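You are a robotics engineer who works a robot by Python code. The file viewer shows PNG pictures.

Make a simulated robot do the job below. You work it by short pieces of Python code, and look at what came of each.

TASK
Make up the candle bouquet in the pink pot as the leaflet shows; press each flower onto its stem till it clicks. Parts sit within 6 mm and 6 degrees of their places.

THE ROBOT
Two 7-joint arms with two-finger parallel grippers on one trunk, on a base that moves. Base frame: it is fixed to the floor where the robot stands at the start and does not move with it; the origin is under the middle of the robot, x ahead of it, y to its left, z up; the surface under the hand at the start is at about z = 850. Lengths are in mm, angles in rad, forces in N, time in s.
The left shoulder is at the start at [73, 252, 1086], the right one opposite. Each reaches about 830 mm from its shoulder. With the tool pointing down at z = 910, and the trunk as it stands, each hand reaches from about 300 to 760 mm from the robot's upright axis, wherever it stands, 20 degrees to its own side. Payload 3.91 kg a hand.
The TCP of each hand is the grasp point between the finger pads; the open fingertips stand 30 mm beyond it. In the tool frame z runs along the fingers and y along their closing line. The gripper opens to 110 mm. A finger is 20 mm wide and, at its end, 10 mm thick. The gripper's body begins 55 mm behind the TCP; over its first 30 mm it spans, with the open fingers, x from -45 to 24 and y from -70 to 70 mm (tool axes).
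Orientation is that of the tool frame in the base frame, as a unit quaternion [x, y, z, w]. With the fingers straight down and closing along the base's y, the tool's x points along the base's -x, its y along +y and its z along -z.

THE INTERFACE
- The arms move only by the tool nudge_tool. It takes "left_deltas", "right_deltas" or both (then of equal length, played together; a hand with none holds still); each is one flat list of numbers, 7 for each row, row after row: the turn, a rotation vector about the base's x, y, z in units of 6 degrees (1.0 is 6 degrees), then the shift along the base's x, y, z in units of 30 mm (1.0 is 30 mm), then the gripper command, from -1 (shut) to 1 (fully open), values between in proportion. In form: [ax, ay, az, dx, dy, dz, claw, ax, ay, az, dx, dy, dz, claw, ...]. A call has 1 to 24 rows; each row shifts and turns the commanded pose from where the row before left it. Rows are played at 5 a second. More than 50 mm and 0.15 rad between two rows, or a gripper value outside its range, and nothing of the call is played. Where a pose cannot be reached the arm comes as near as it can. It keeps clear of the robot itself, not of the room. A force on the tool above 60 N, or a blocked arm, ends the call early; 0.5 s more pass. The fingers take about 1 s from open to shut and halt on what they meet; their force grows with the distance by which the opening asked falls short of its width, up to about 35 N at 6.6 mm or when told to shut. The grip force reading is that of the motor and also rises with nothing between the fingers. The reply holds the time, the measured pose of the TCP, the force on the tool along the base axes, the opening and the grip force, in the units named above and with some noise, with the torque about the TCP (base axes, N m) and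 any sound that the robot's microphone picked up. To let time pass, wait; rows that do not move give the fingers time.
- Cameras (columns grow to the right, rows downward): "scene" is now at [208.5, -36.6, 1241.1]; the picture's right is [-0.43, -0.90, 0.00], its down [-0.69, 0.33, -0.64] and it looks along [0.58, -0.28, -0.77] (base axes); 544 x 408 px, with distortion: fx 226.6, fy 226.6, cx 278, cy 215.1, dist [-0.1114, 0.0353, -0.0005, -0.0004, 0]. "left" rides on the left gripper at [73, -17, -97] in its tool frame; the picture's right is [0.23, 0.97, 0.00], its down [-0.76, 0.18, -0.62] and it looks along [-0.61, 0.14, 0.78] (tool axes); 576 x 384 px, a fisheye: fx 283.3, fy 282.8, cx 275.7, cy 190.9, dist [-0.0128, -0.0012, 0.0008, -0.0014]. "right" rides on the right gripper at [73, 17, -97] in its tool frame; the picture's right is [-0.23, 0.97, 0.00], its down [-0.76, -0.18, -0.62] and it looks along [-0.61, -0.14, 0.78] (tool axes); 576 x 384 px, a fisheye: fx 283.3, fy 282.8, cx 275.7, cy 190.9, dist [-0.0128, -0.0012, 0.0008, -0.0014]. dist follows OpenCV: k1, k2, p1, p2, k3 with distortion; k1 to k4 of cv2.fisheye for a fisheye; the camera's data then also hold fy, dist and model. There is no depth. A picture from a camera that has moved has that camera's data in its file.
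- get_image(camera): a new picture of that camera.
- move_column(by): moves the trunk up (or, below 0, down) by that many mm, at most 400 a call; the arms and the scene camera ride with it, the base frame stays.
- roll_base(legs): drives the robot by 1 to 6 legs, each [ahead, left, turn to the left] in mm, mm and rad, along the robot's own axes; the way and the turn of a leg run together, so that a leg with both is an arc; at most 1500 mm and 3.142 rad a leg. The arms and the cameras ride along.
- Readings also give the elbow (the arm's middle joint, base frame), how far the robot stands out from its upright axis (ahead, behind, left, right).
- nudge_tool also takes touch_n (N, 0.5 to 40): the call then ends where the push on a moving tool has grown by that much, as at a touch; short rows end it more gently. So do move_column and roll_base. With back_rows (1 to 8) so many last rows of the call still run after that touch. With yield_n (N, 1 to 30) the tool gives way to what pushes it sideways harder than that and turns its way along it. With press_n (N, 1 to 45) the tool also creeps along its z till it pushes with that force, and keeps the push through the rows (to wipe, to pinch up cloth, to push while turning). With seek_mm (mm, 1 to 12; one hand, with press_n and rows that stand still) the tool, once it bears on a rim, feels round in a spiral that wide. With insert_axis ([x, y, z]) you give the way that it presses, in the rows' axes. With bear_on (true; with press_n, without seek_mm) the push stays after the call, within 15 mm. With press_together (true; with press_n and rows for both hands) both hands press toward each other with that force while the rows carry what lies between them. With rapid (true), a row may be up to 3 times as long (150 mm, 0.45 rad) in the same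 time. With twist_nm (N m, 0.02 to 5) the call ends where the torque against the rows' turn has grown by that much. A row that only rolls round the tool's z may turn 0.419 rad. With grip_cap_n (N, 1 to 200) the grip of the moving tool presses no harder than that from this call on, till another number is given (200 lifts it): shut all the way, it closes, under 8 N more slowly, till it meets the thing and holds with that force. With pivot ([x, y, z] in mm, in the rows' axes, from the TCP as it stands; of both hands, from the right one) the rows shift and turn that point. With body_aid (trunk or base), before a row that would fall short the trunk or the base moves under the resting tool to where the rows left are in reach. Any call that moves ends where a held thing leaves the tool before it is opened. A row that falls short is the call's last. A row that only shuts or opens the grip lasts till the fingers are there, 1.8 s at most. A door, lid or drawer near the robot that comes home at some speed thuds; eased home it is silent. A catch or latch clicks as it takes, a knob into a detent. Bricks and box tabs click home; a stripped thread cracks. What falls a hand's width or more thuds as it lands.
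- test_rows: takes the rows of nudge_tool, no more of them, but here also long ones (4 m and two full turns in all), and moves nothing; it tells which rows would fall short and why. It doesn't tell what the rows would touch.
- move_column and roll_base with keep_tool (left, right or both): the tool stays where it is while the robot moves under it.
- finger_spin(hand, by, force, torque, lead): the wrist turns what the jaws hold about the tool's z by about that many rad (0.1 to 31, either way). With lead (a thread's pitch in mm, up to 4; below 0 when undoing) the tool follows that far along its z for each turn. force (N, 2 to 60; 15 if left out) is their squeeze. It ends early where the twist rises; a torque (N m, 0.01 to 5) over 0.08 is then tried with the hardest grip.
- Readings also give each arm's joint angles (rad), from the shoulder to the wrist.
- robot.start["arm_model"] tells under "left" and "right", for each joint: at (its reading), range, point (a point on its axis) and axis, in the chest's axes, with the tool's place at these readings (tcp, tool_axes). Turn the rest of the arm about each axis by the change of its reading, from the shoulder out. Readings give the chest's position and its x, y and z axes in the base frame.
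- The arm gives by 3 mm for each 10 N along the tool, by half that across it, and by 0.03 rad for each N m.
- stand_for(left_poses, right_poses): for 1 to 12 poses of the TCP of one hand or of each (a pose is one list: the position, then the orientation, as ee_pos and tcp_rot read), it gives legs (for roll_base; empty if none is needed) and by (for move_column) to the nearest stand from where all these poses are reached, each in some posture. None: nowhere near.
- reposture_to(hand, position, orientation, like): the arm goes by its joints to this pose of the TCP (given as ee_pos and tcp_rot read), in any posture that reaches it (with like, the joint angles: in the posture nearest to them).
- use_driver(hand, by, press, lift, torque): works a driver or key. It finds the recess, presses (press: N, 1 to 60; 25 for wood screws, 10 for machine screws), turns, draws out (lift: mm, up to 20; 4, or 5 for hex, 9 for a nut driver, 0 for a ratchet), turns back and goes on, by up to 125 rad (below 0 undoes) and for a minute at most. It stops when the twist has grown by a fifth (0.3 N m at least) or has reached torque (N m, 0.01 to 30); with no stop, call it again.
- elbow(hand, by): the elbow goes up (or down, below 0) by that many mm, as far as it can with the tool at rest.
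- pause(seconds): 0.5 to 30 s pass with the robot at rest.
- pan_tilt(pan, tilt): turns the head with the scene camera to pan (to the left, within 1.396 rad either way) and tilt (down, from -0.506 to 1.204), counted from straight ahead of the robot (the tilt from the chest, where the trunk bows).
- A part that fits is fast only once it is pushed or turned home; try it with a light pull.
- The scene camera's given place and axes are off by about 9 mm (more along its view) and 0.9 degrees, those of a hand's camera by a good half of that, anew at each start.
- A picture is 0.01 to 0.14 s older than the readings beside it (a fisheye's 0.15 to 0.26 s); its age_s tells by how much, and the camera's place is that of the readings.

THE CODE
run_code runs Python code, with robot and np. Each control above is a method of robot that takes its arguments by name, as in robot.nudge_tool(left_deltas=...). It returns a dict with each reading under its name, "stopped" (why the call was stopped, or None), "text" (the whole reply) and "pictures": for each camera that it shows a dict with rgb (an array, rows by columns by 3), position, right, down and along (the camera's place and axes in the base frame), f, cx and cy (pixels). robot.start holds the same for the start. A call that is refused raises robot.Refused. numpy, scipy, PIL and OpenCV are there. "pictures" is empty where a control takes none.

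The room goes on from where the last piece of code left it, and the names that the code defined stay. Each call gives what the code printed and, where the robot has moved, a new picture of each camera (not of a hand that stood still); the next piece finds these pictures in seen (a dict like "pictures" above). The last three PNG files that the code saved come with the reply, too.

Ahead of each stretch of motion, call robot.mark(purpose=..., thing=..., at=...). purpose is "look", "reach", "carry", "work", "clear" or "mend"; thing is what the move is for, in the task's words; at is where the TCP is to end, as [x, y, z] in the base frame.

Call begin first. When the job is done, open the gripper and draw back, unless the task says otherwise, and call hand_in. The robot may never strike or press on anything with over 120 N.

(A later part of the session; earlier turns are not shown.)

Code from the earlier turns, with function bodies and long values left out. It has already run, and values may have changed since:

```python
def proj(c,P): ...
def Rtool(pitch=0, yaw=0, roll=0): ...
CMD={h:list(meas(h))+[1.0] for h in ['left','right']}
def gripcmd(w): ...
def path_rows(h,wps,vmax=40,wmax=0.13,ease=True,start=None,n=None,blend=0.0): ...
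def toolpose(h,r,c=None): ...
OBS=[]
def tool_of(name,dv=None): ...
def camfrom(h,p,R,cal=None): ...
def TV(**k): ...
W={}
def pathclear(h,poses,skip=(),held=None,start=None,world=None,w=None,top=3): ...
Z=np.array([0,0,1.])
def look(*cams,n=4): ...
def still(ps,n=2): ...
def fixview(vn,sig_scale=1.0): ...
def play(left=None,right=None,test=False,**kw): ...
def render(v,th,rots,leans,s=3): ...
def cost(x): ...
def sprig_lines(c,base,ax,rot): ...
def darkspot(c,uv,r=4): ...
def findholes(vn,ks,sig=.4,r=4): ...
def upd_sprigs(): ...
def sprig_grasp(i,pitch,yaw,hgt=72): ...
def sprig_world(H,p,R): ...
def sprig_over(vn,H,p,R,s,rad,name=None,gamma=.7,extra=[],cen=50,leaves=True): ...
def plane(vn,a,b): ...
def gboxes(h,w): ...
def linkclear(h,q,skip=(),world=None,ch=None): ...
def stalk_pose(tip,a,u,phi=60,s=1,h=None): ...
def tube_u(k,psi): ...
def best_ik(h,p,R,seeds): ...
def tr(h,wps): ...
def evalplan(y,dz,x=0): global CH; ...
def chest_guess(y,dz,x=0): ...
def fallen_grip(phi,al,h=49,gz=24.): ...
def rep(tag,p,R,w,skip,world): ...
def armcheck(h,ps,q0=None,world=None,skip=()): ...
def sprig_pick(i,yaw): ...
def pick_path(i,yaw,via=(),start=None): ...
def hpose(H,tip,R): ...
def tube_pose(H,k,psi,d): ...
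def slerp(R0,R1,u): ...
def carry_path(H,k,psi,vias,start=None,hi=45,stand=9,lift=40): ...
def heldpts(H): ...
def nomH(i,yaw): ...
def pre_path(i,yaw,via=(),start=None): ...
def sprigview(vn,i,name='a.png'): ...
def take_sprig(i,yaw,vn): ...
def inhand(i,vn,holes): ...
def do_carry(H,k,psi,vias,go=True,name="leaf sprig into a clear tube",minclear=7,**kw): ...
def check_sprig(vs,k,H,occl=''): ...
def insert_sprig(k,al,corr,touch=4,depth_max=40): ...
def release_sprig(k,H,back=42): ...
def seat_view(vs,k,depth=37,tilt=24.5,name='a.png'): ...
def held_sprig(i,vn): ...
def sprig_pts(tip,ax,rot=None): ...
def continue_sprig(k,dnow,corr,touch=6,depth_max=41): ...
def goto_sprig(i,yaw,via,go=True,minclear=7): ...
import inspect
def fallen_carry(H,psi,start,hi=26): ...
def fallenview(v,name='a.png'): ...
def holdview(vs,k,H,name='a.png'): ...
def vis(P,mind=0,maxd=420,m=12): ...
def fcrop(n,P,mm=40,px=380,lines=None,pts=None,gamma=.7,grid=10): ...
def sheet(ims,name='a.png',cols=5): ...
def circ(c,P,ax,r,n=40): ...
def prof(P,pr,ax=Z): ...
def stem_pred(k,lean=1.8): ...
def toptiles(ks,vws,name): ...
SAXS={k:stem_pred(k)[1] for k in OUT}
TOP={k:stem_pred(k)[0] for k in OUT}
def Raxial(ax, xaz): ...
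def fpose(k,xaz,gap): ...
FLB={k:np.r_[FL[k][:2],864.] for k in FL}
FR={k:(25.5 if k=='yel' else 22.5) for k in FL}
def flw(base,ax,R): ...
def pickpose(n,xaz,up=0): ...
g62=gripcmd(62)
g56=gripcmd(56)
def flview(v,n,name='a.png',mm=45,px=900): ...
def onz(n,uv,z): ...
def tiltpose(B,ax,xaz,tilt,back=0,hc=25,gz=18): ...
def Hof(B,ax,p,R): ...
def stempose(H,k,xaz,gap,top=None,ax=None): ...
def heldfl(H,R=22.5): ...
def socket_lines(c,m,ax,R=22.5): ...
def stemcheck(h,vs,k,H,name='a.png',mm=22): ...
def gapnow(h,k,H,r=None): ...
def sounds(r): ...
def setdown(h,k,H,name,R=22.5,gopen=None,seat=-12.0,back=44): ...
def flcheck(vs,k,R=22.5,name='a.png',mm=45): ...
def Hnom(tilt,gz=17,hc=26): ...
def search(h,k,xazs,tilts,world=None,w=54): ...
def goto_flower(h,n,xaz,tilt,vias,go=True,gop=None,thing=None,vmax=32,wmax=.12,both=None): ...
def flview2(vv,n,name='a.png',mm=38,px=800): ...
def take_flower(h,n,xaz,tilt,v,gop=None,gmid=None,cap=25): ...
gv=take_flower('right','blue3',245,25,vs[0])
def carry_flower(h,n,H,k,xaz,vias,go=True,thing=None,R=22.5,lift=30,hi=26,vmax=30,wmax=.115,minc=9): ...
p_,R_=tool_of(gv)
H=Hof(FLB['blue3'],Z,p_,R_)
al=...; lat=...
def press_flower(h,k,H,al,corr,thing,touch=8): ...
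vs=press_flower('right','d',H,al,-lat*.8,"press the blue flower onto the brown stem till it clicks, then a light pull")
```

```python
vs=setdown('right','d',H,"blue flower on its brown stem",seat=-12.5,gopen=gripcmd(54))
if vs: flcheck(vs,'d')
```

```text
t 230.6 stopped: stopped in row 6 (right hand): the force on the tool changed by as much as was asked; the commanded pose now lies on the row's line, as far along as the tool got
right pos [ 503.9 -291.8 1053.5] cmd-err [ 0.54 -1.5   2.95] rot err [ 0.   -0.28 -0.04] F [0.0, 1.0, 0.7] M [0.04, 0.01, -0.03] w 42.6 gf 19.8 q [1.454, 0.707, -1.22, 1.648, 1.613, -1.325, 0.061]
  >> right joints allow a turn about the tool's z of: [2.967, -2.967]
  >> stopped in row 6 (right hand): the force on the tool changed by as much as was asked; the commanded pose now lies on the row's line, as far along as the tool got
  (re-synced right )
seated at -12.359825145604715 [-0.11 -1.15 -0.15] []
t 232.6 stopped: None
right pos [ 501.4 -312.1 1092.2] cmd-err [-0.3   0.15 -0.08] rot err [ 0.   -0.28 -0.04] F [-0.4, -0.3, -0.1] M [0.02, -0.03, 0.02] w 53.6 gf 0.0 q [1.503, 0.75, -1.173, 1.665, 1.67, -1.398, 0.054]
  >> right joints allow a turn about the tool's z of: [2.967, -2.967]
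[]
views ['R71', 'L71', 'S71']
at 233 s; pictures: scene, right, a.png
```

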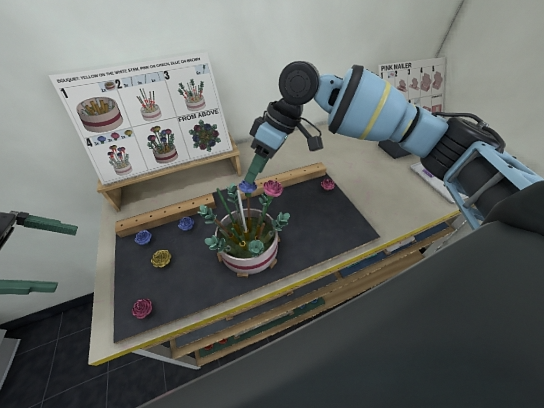

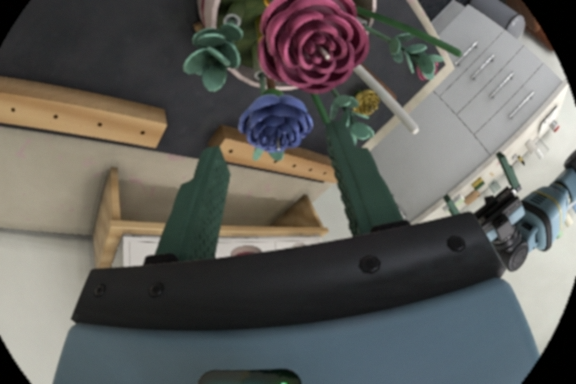

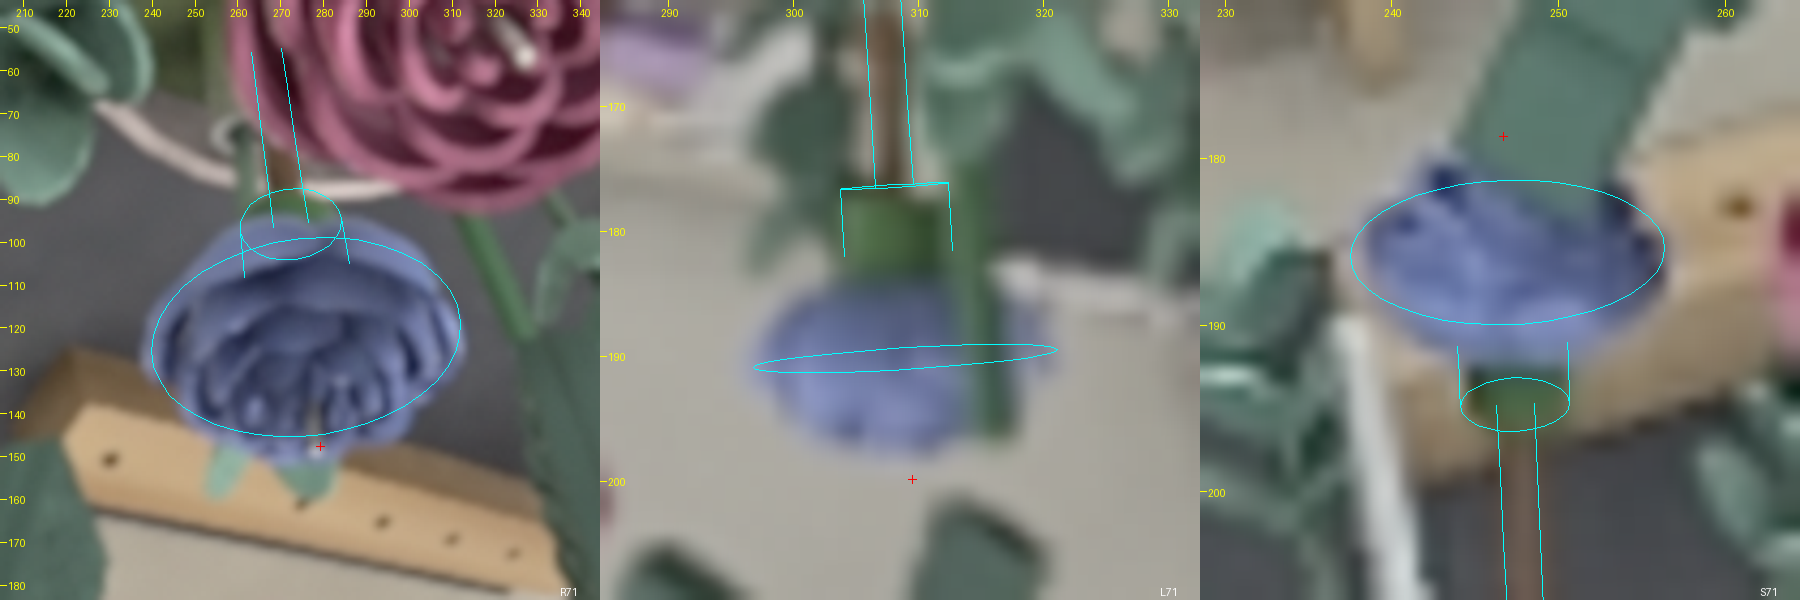

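```python
flview2(['R67','R68','R46'],'pink3',px=600)
search('right','c',(208,225,240,255),(25,32))
```

```text
c 25 208 [(20.6, 'fld', 'tip-'), (27.3, 'sprC', 'tip-')] 35.8 (np.float64(0.58), array([ 1.9,  0.3, -1.7,  1.5,  1.7, -1.4,  0.6]), 124)
c 25 225 [(23.5, 'sprC', 'tip-'), (28.6, 'fld', 'tip-')] 38.6 (np.float64(0.59), array([ 1.9,  0.4, -1.6,  1.4,  1.7, -1.4,  0.3]), 125)
c 25 240 [(22.2, 'sprC', 'tip-'), (36.6, 'fld', 'tip-')] 43.3 (np.float64(0.56), array([ 1.9,  0.4, -1.6,  1.3,  1.8, -1.4, -0. ]), 120)
c 25 255 [(23.3, 'sprC', 'tip-'), (37.4, 'stemo', 'fin+')] 40.7 (np.float64(0.5), array([ 1.8,  0.3, -1.5,  1.2,  1.9, -1.5, -0.4]), 116)
c 32 208 [(21.7, 'fld', 'tip-'), (26.3, 'sprC', 'tip-')] 34.0 (np.float64(0.68), array([ 1.9,  0.4, -1.7,  1.6,  1.6, -1.3,  0.7]), 117)
c 32 225 [(22.7, 'sprC', 'tip-'), (30.1, 'fld', 'tip-')] 36.7 (np.float64(0.7), array([ 1.9,  0.4, -1.6,  1.5,  1.7, -1.3,  0.3]), 118)
c 32 240 [(22.2, 'sprC', 'tip-'), (37.8, 'fld', 'tip-')] 41.4 (np.float64(0.67), array([ 1.8,  0.5, -1.5,  1.4,  1.8, -1.3, -0. ]), 114)
c 32 255 [(23.7, 'sprC', 'tip-'), (34.5, 'stemo', 'fin+')] 37.1 (np.float64(0.59), array([ 1.8,  0.4, -1.5,  1.3,  1.9, -1.4, -0.4]), 110)
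at 233 s; pictures: a.png
```

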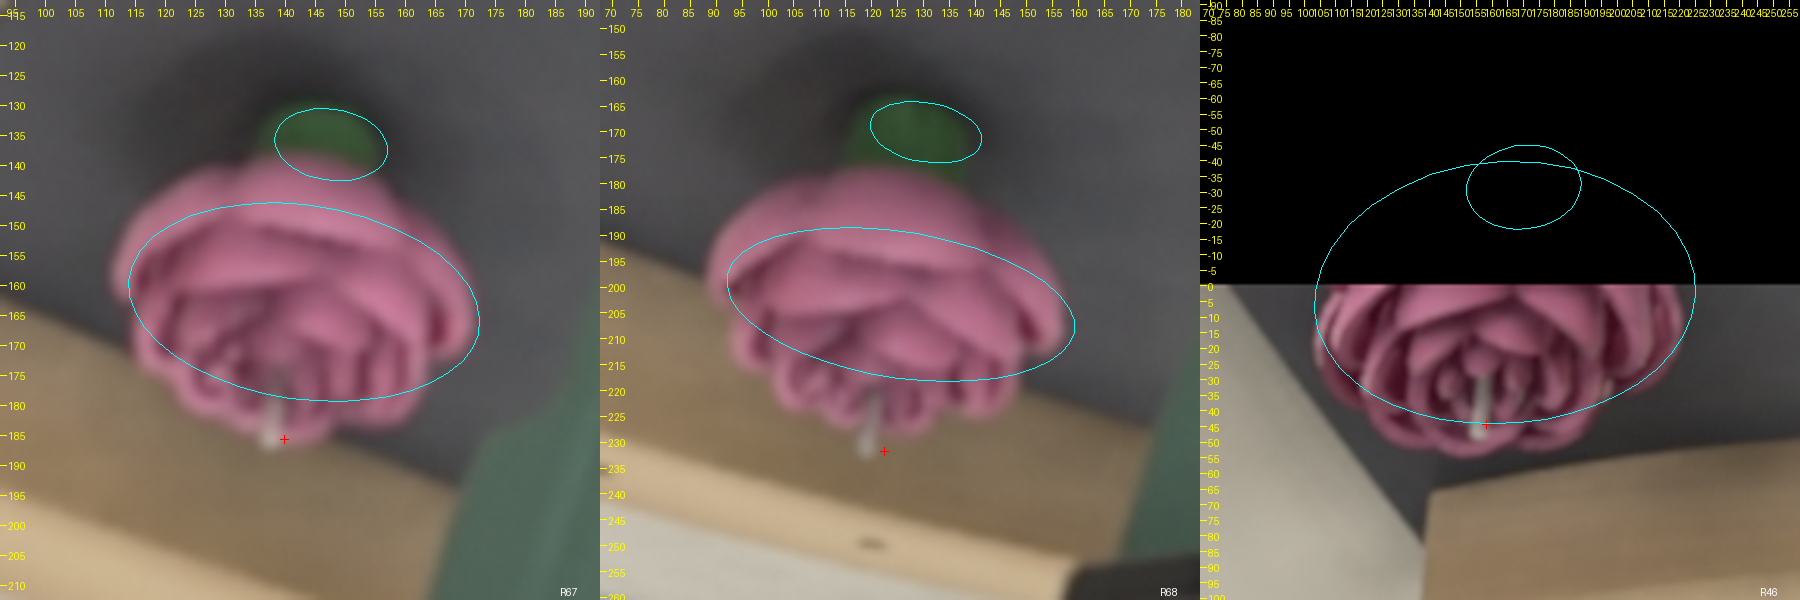

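```python
X,e=TV(R67=(137.6,186),R68=(119.3,231.5),R46=(156,47)); print(X,e)
FLB['pink3'][:2]=X[:2]; FLB['pink3'][2]=862.3; W['pink3']=flw(FLB['pink3'],Z,22.5)
p,R,_=CMD['right']
vs=goto_flower('right','pink3',240,30,[(p+np.array([22,-22,22]),.05),([545,-430,1095],.3),([535,-560,1040],.8)],thing="pink candle flower")
```

```text
[ 552.88 -572.85  905.74] [0.3  0.37 0.25]
14 [(6.0, 'mat', 'tip+', 14), (6.0, 'mat', 'tip-', 14), (8.6, 'pink3', 'tip+', 14), (8.6, 'pink3', 'tip-', 14), (15.0, 'pink3', 'fin-', 14), (15.4, 'pink3', 'fin+', 14)] {'margin': (0.56, 'j6', 1), 'link': (134, 'pink3', 'fore', 14), 'bad': [], 'q': array([ 1.15,  0.94, -1.1 ,  1.07,  1.77, -1.12, -1.14])} every row is in reach
t 236.0 stopped: None
right pos [ 538.9 -597.2  939.1] cmd-err [ 0.77  1.2  -0.3 ] rot err [ 0.19  0.14 -0.17] F [0.3, -0.5, -0.6] M [-0.02, -0.02, -0.01] w 61.5 gf 0.1 q [1.183, 1.019, -1.082, 1.138, 1.784, -1.175, -1.112]
  >> right joints allow a turn about the tool's z of: [4.189, -1.92]
[] [(175.76570067489845, 'pink3', 'fore')]
views ['R72', 'L72', 'S72']
R72 {'g3': (-0.4, -0.9), 'g4': (-0.7, -0.1), 'g5': (-1.5, -0.4), 'g6': (-0.4, -0.3)}
[-0.41  0.34  0.37  0.03 -0.    0.01]
at 236 s; pictures: scene, right, a.png
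```

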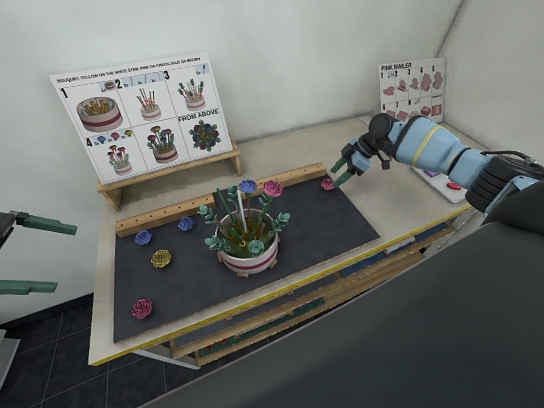

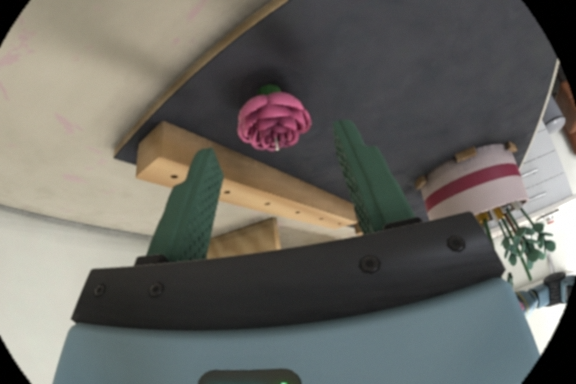

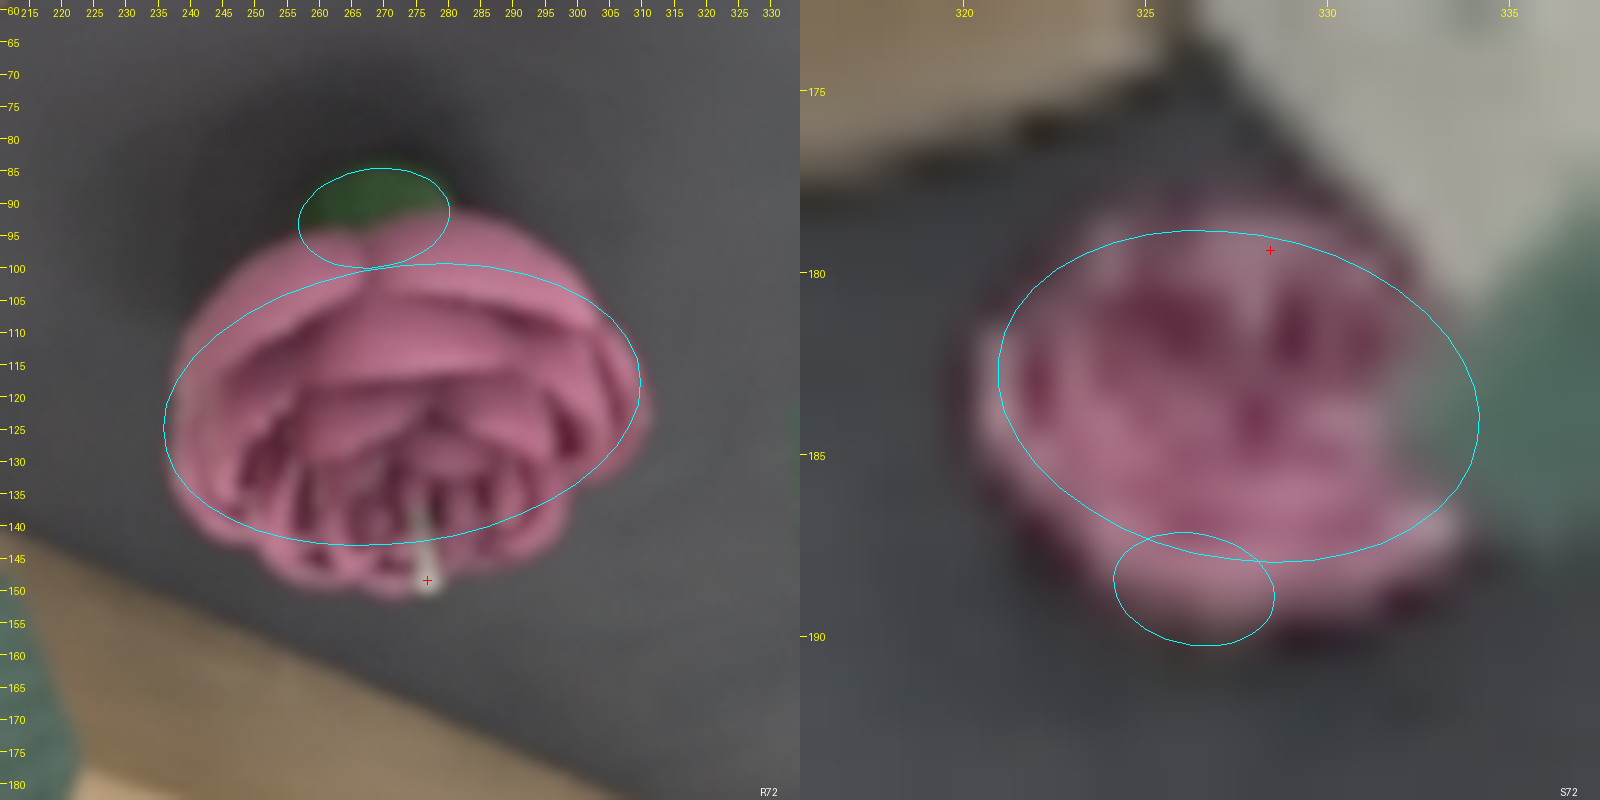

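```python
gv=take_flower('right','pink3',240,30,vs[0])
```

```text
actual-cmd [0.34 1.2  0.  ]
t 238.3 stopped: None
right pos [ 548.9 -579.3  901.9] cmd-err [ 0.27  0.91 -1.12] rot err [-0.1  -0.15 -0.07] F [-0.3, -1.3, 0.1] M [0.04, 0.03, 0.02] w 43.1 gf 21.2 q [1.143, 0.944, -1.086, 1.075, 1.759, -1.117, -1.134]
  >> right joints allow a turn about the tool's z of: [4.189, -1.745]
[]
views ['R73', 'L73', 'S73']
R73 {'g4': (0.0, -0.9), 'g6': (0.8, -0.9)}
[-0.   -0.44  0.68  0.02 -0.01  0.  ]
at 238 s; pictures: scene, right, a.png
```

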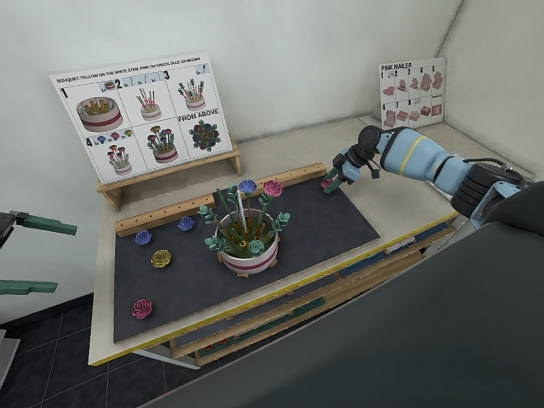

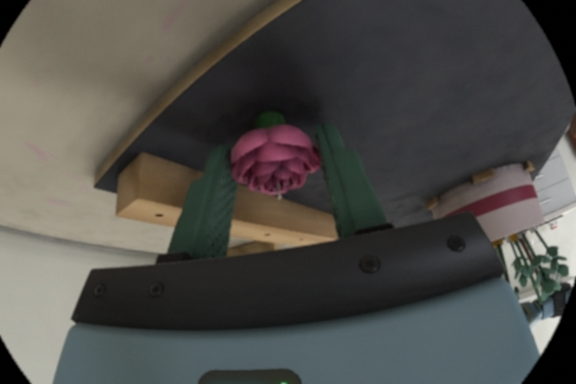

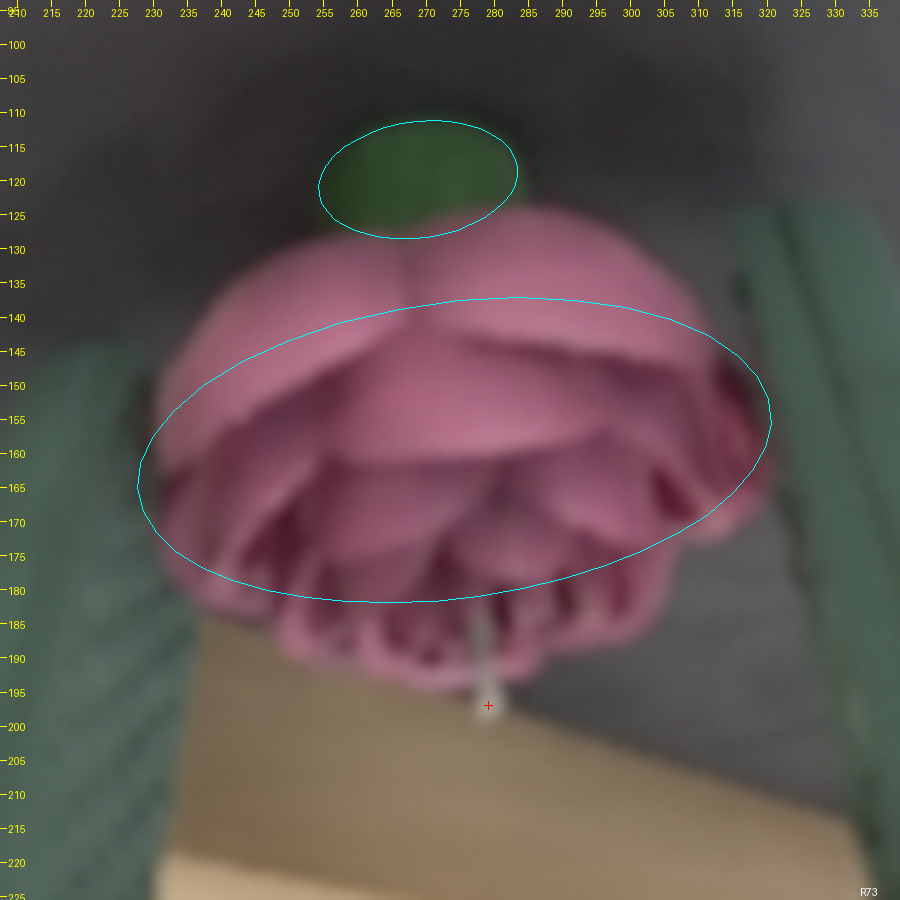

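```python
p_,R_=tool_of(gv); H=Hof(FLB['pink3'],Z,p_,R_); print(H); CMD['right'][0]=p_; W.pop('pink3')
vs=carry_flower('right','pink3',H,'c',240,[([560,-480,1040],.3),([555,-320,1135],.8)],thing="pink flower to a green stem")
if vs: al,lat=stemcheck('right',vs,'c',H)
```

```text
{'tip': array([12.68, -0.14, 39.23]), 'ax': array([-0.5 ,  0.  , -0.87])}
18 [(24.7, 'stemc', 'tip-', 17), (24.9, 'stemc', 'tip+', 17), (34.5, 'racks', 'tip-', 0), (40.2, 'racks', 'fin-', 0)] {'margin': (0.46, 'j6', 12), 'link': (110, 'fle', 'fore', 18), 'bad': [], 'q': array([ 1.66,  0.45, -1.39,  1.49,  1.63, -1.42,  0.01])} every row is in reach [ 524.79 -211.65 1119.12]
t 242.5 stopped: None
right pos [ 521.9 -215.2 1101. ] cmd-err [ 1.63 -1.17 -0.86] rot err [ 0.2  -0.02 -0.31] F [-0.4, -0.1, -0.8] M [0.02, 0.01, 0.01] w 43.1 gf 21.3 q [1.625, 0.419, -1.272, 1.449, 1.578, -1.518, 0.005]
  >> right joints allow a turn about the tool's z of: [2.967, -2.967]
[] [(117.32821339117282, 'fle', 'fore')]
views ['R74', 'L74', 'S74']
gap 8.548122082924904 lat [ 0.6  -0.12 -0.14] axis err [-0.3  -0.02  0.08]
at 242 s; pictures: scene, right, a.png
```

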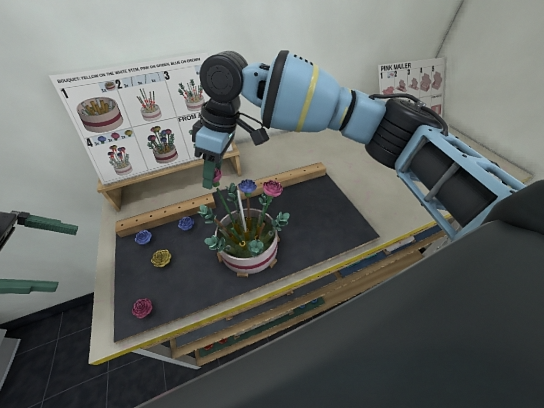

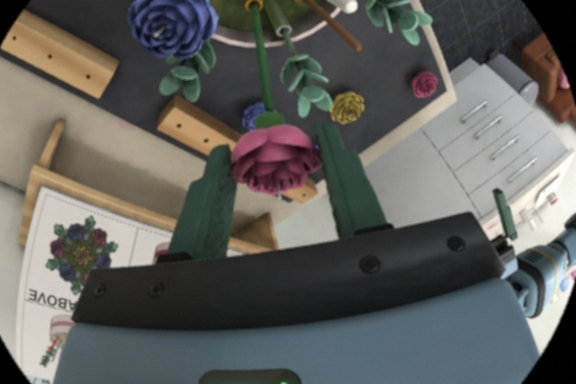

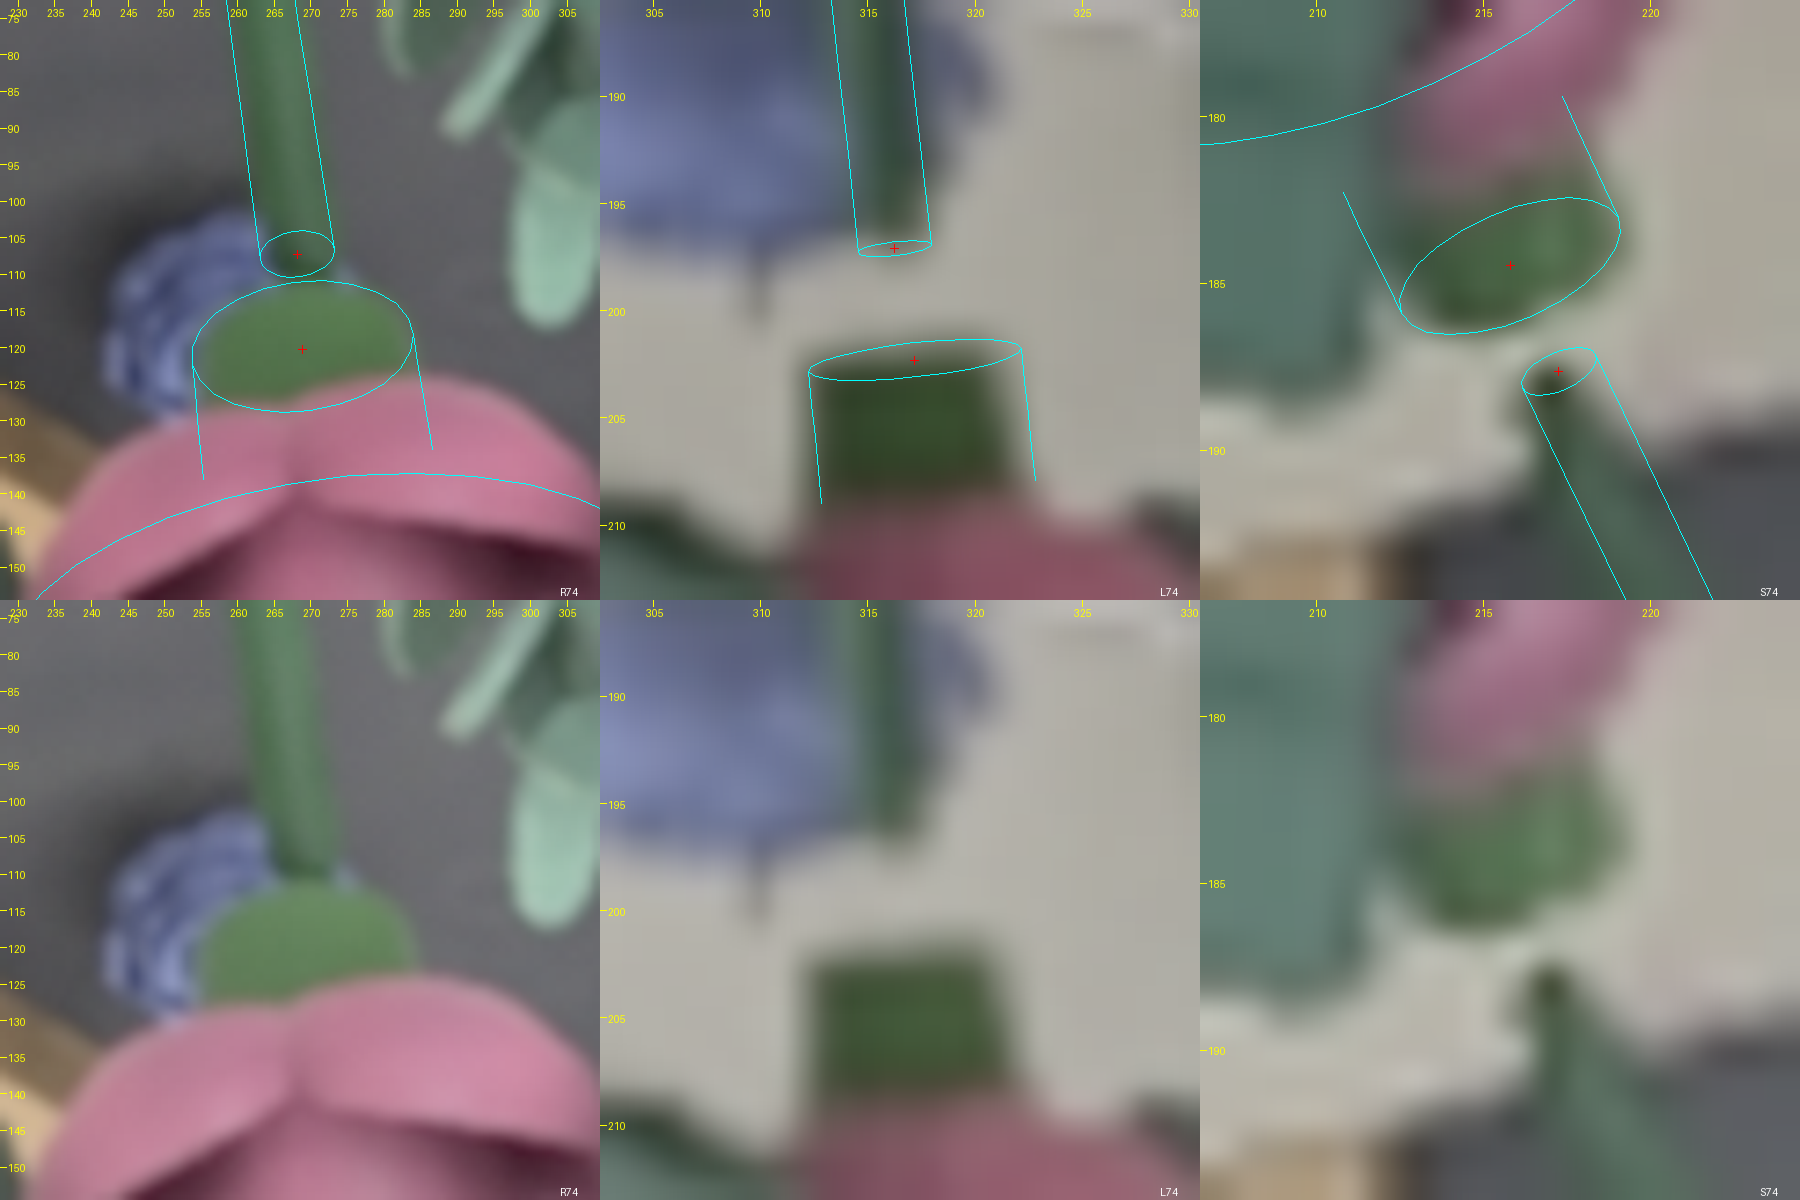

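```python
def press_flower(h,k,H,al,corr,thing,touch=8):
    ax=SAXS[k]; p0,R0_,_=CMD[h]; corr=np.array(corr,float); corr-=ax*(corr@ax); D=al+12
    dn=[2,6,11,D-4,D-2,D,D+2,D+4,D+6]; E=dn[-1]
    ps=[(p0+corr-ax*s,R0_,-1) for s in dn]+[(p0+corr-ax*(E-s),R0_,-1) for s in [6,14,21,24,24,24]]
    robot.mark(purpose="work",thing=thing,at=[float(x) for x in p0+corr-ax*D])
    r=play(**{h:ps},touch_n=touch,back_rows=6); print(gapnow(h,k,H),sounds(r))
    vs=look('right','left','scene'); CMD[h][0]=tool_of(vs[0 if h=='right' else 1])[0]; stemcheck(h,vs,k,H); return vs
vs=press_flower('right','c',H,al,[0,.3,0],"press the pink flower onto the green stem till it clicks, then a light pull")
```

```text
t 246.1 stopped: None
right pos [ 520.3 -214.3 1105.1] cmd-err [ 0.68 -0.23  5.72] rot err [ 0.2  -0.02 -0.31] F [-0.4, -0.7, 0.6] M [0.03, 0.0, -0.02] w 43.1 gf 21.5 q [1.623, 0.415, -1.26, 1.445, 1.574, -1.529, 0.005]
  >> right joints allow a turn about the tool's z of: [2.967, -2.967]
  >> a touch in row 9; it went on from row 10
  >> heard: snap
  (re-synced right )
(np.float64(11.294485498518137), array([-0.45, -0.15,  0.14])) ['heard: snap']
views ['R75', 'L75', 'S75']
gap 11.63156546389203 lat [-0.07  0.11  0.  ] axis err [-0.37  0.03  0.09]
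at 246 s; pictures: scene, a.png
```

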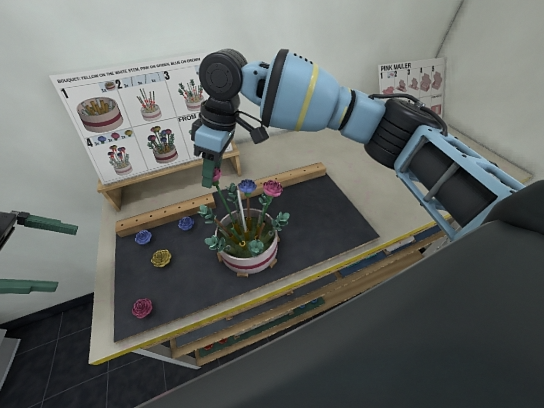

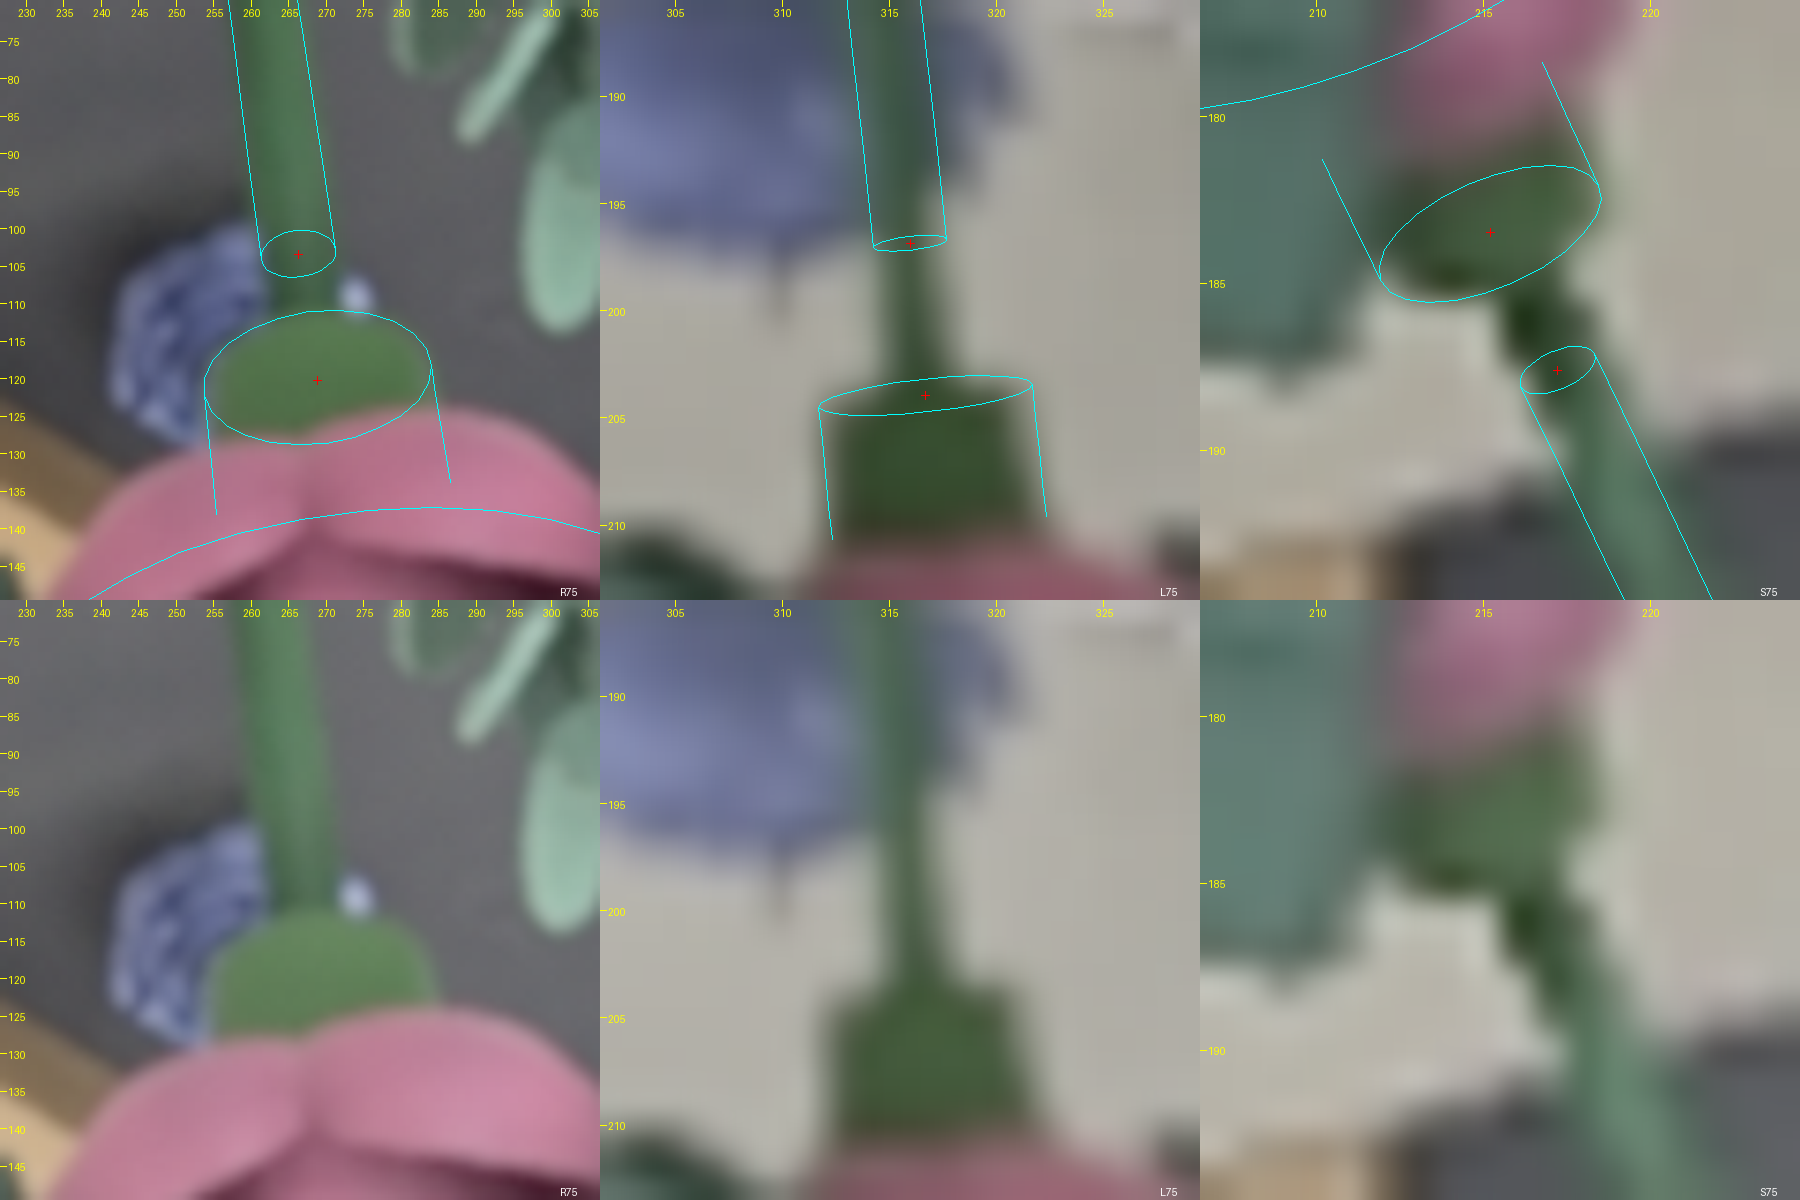

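```python
vs=setdown('right','c',H,"pink flower on its green stem",seat=-12.3,gopen=gripcmd(54))
if vs: flcheck(vs,'c')
```

```text
t 248.3 stopped: stopped in row 6 (right hand): the force on the tool changed by as much as was asked; the commanded pose now lies on the row's line, as far along as the tool got
right pos [ 514.8 -218.5 1083.1] cmd-err [ 0.31 -1.35  2.78] rot err [ 0.31 -0.22 -0.34] F [-0.1, 0.6, 1.3] M [0.03, -0.01, -0.02] w 43.1 gf 20.8 q [1.581, 0.44, -1.269, 1.489, 1.546, -1.499, 0.014]
  >> right joints allow a turn about the tool's z of: [2.967, -2.967]
  >> stopped in row 6 (right hand): the force on the tool changed by as much as was asked; the commanded pose now lies on the row's line, as far along as the tool got
  (re-synced right )
seated at -11.783423788990836 [-0.44 -0.9   0.24] []
t 250.2 stopped: None
right pos [ 514.4 -230.6 1124.9] cmd-err [ 0.35  0.83 -0.53] rot err [-0.22  0.02 -0.36] F [0.3, 1.2, -0.7] M [0.03, 0.0, 0.0] w 54.2 gf 0.1 q [1.641, 0.456, -1.229, 1.487, 1.595, -1.578, 0.012]
  >> right joints allow a turn about the tool's z of: [2.967, -2.967]
[]
views ['R76', 'L76', 'S76']
at 250 s; pictures: scene, right, a.png
```

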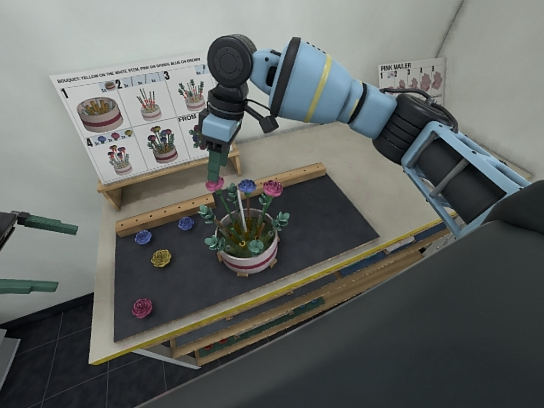

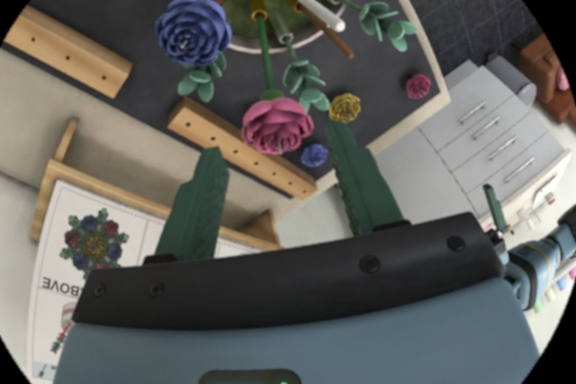

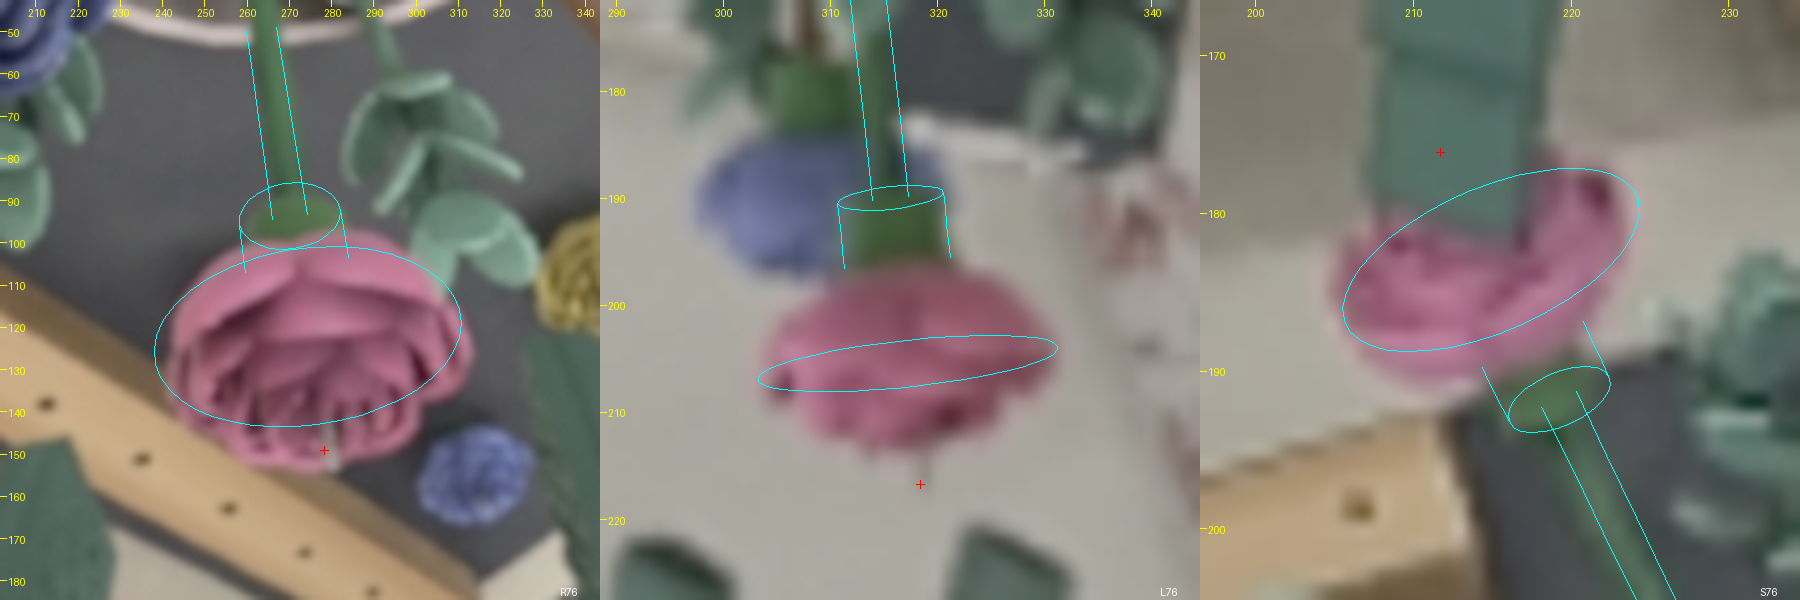

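```python
for n in ('blue1','blue2','yel','pink1'): FLB[n][2]=862.2; W[n]=flw(FLB[n],Z,FR[n])
search('left','b',(148,163,178,193),(25,))
W2=dict(W); W2['flb']=flw(TOP['b']-SAXS['b']*12,SAXS['b'],22.5)
search('left','f',(88,103,118,133),(15,25),world=W2)
W2['flf']=flw(TOP['f']-SAXS['f']*12,SAXS['f'],22.5)
search('left','a',(60,80,100,120,148),(28,),world=W2)
W2['fla']=flw(TOP['a']-SAXS['a']*12,SAXS['a'],22.5)
search('left','o',(90,110,130,150),(28,),world=W2,w=62)
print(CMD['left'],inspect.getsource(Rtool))
```

```text
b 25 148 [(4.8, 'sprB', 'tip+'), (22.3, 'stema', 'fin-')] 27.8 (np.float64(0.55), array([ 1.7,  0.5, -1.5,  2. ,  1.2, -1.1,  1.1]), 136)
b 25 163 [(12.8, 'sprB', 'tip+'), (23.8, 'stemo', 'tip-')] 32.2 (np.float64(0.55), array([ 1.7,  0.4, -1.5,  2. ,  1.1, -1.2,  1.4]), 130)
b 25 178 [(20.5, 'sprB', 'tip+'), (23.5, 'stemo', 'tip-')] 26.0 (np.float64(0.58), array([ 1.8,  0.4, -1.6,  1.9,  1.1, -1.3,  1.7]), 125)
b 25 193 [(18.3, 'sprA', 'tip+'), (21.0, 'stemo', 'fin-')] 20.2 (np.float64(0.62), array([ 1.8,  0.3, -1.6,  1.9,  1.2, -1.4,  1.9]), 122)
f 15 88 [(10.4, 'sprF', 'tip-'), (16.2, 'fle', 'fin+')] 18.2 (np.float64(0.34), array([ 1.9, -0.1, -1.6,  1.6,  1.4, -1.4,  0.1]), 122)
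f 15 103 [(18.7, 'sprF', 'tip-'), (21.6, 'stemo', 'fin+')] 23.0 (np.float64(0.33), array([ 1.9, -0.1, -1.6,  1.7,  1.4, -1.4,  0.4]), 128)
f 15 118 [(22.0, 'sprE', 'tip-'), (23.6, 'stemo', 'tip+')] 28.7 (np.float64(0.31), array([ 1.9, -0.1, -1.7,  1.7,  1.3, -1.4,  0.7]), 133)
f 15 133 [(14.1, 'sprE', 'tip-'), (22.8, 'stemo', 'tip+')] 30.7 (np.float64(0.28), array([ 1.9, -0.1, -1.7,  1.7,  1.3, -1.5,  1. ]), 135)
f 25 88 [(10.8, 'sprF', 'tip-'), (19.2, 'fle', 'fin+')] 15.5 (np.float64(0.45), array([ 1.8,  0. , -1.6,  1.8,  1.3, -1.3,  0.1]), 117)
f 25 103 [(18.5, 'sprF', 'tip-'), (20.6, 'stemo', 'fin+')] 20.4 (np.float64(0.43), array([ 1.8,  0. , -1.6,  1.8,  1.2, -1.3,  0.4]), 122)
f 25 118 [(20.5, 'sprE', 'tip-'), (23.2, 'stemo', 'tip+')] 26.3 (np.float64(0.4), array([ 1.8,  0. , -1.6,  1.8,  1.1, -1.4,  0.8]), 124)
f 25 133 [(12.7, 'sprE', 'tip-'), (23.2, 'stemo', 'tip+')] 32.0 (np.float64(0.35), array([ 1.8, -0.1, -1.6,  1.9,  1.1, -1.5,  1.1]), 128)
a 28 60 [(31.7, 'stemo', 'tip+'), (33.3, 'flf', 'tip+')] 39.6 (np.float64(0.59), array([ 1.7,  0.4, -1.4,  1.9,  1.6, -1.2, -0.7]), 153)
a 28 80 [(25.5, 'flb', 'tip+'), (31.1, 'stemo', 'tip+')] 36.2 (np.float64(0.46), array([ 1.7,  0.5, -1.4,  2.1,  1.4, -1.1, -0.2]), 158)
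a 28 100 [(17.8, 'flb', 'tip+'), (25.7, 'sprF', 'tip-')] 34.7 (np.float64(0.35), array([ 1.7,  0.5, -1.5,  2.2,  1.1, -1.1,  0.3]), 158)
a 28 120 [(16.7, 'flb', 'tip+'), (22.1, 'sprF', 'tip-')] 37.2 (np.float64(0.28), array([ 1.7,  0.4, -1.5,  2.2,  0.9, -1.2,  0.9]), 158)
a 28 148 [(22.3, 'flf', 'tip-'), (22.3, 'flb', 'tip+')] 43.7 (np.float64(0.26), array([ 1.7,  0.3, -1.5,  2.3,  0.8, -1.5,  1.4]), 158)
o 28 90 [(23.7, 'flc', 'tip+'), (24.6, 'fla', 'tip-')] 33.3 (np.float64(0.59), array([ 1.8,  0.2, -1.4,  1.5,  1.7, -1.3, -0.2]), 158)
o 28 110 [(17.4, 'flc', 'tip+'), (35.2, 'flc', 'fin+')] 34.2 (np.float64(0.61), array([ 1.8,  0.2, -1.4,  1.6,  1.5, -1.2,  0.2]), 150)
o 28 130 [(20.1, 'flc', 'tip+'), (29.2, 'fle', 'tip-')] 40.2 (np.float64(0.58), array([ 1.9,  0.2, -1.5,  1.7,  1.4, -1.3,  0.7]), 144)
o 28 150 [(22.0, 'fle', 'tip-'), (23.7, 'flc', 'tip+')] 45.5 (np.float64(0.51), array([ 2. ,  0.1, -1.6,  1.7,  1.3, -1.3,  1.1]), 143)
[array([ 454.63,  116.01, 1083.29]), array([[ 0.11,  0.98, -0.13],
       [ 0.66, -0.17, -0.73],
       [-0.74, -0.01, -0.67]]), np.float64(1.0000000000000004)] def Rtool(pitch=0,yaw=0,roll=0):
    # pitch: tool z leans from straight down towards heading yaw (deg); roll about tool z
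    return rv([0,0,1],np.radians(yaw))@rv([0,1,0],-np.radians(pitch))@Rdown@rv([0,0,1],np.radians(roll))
at 250 s; pictures: none, as the robot has not moved
```

```python
p,R,_=CMD['right']; Rw=Rtool(46,72); pw=np.array([378,-480,1068.])
psR=path_rows('right',[(p+np.array([0,-22,32]),slerp(R,Rw,.05),gripcmd(54)),(np.array([480,-370,1165.]),slerp(R,Rw,.4),0.4),(np.array([410,-470,1115.]),slerp(R,Rw,.85),0.9),(pw,Rw,1.0)],vmax=30,wmax=.11,blend=.8)
print(len(psR),pathclear('right',psR,top=4),armcheck('right',psR),tr('right',psR))
cw=camfrom('right',pw,Rw,None); print(cw['position'],[ (k,proj(cw,TOP[k])[0].round()) for k in 'bfao'])
n='blue1'; pg,Rg=tiltpose(FLB[n],Z,140,25,gz=17,hc=26); zg=Rg[:,2]; R=CMD['left'][1]
wp=[(np.array([525,85,1035.]),slerp(R,Rg,.6),g62),(pg-zg*70,Rg,g62),(pg-zg*42,Rg,g62)]
psL=path_rows('left',wp,vmax=30,wmax=.11,blend=.6,n=len(psR)); print(len(psL),pathclear('left',psL+[(pg,Rg,g62)],top=6),armcheck('left',psL+[(pg,Rg,g62)]),tr('left',psL+[(pg,Rg,g62)]))
_=play(left=psL,right=psR,test=True)
```

```text
13 [(26.9, 'flc', 'tip+', 0), (27.6, 'flc', 'tip-', 0), (42.7, 'stemo', 'tip+', 1), (51.5, 'stemc', 'tip+', 0)] {'margin': (0.43, 'j6', 0), 'link': (153, 'fle', 'fore', 0), 'bad': [], 'q': array([ 1.17,  1.53, -1.12,  2.04,  2.15, -0.93, -1.01])} every row is in reach
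[ 325.2  -589.65 1083.22] [('b', array([315., 173.])), ('f', array([336., 157.])), ('a', array([356., 183.])), ('o', array([310., 217.]))]
13 [(6.2, 'mat', 'tip+', 13), (6.2, 'mat', 'tip-', 13), (8.9, 'blue1', 'tip+', 13), (8.9, 'blue1', 'tip-', 13), (11.1, 'racks', 'tip+', 13), (15.3, 'blue1', 'fin+', 13)] {'margin': (0.66, 'j6', 0), 'link': (133, 'blue1', 'fore', 13), 'bad': [], 'q': array([ 1.33,  0.58, -1.4 ,  1.33,  1.23, -0.98,  0.05])} every row is in reach
every row is in reach
at 250 s; pictures: scene
```

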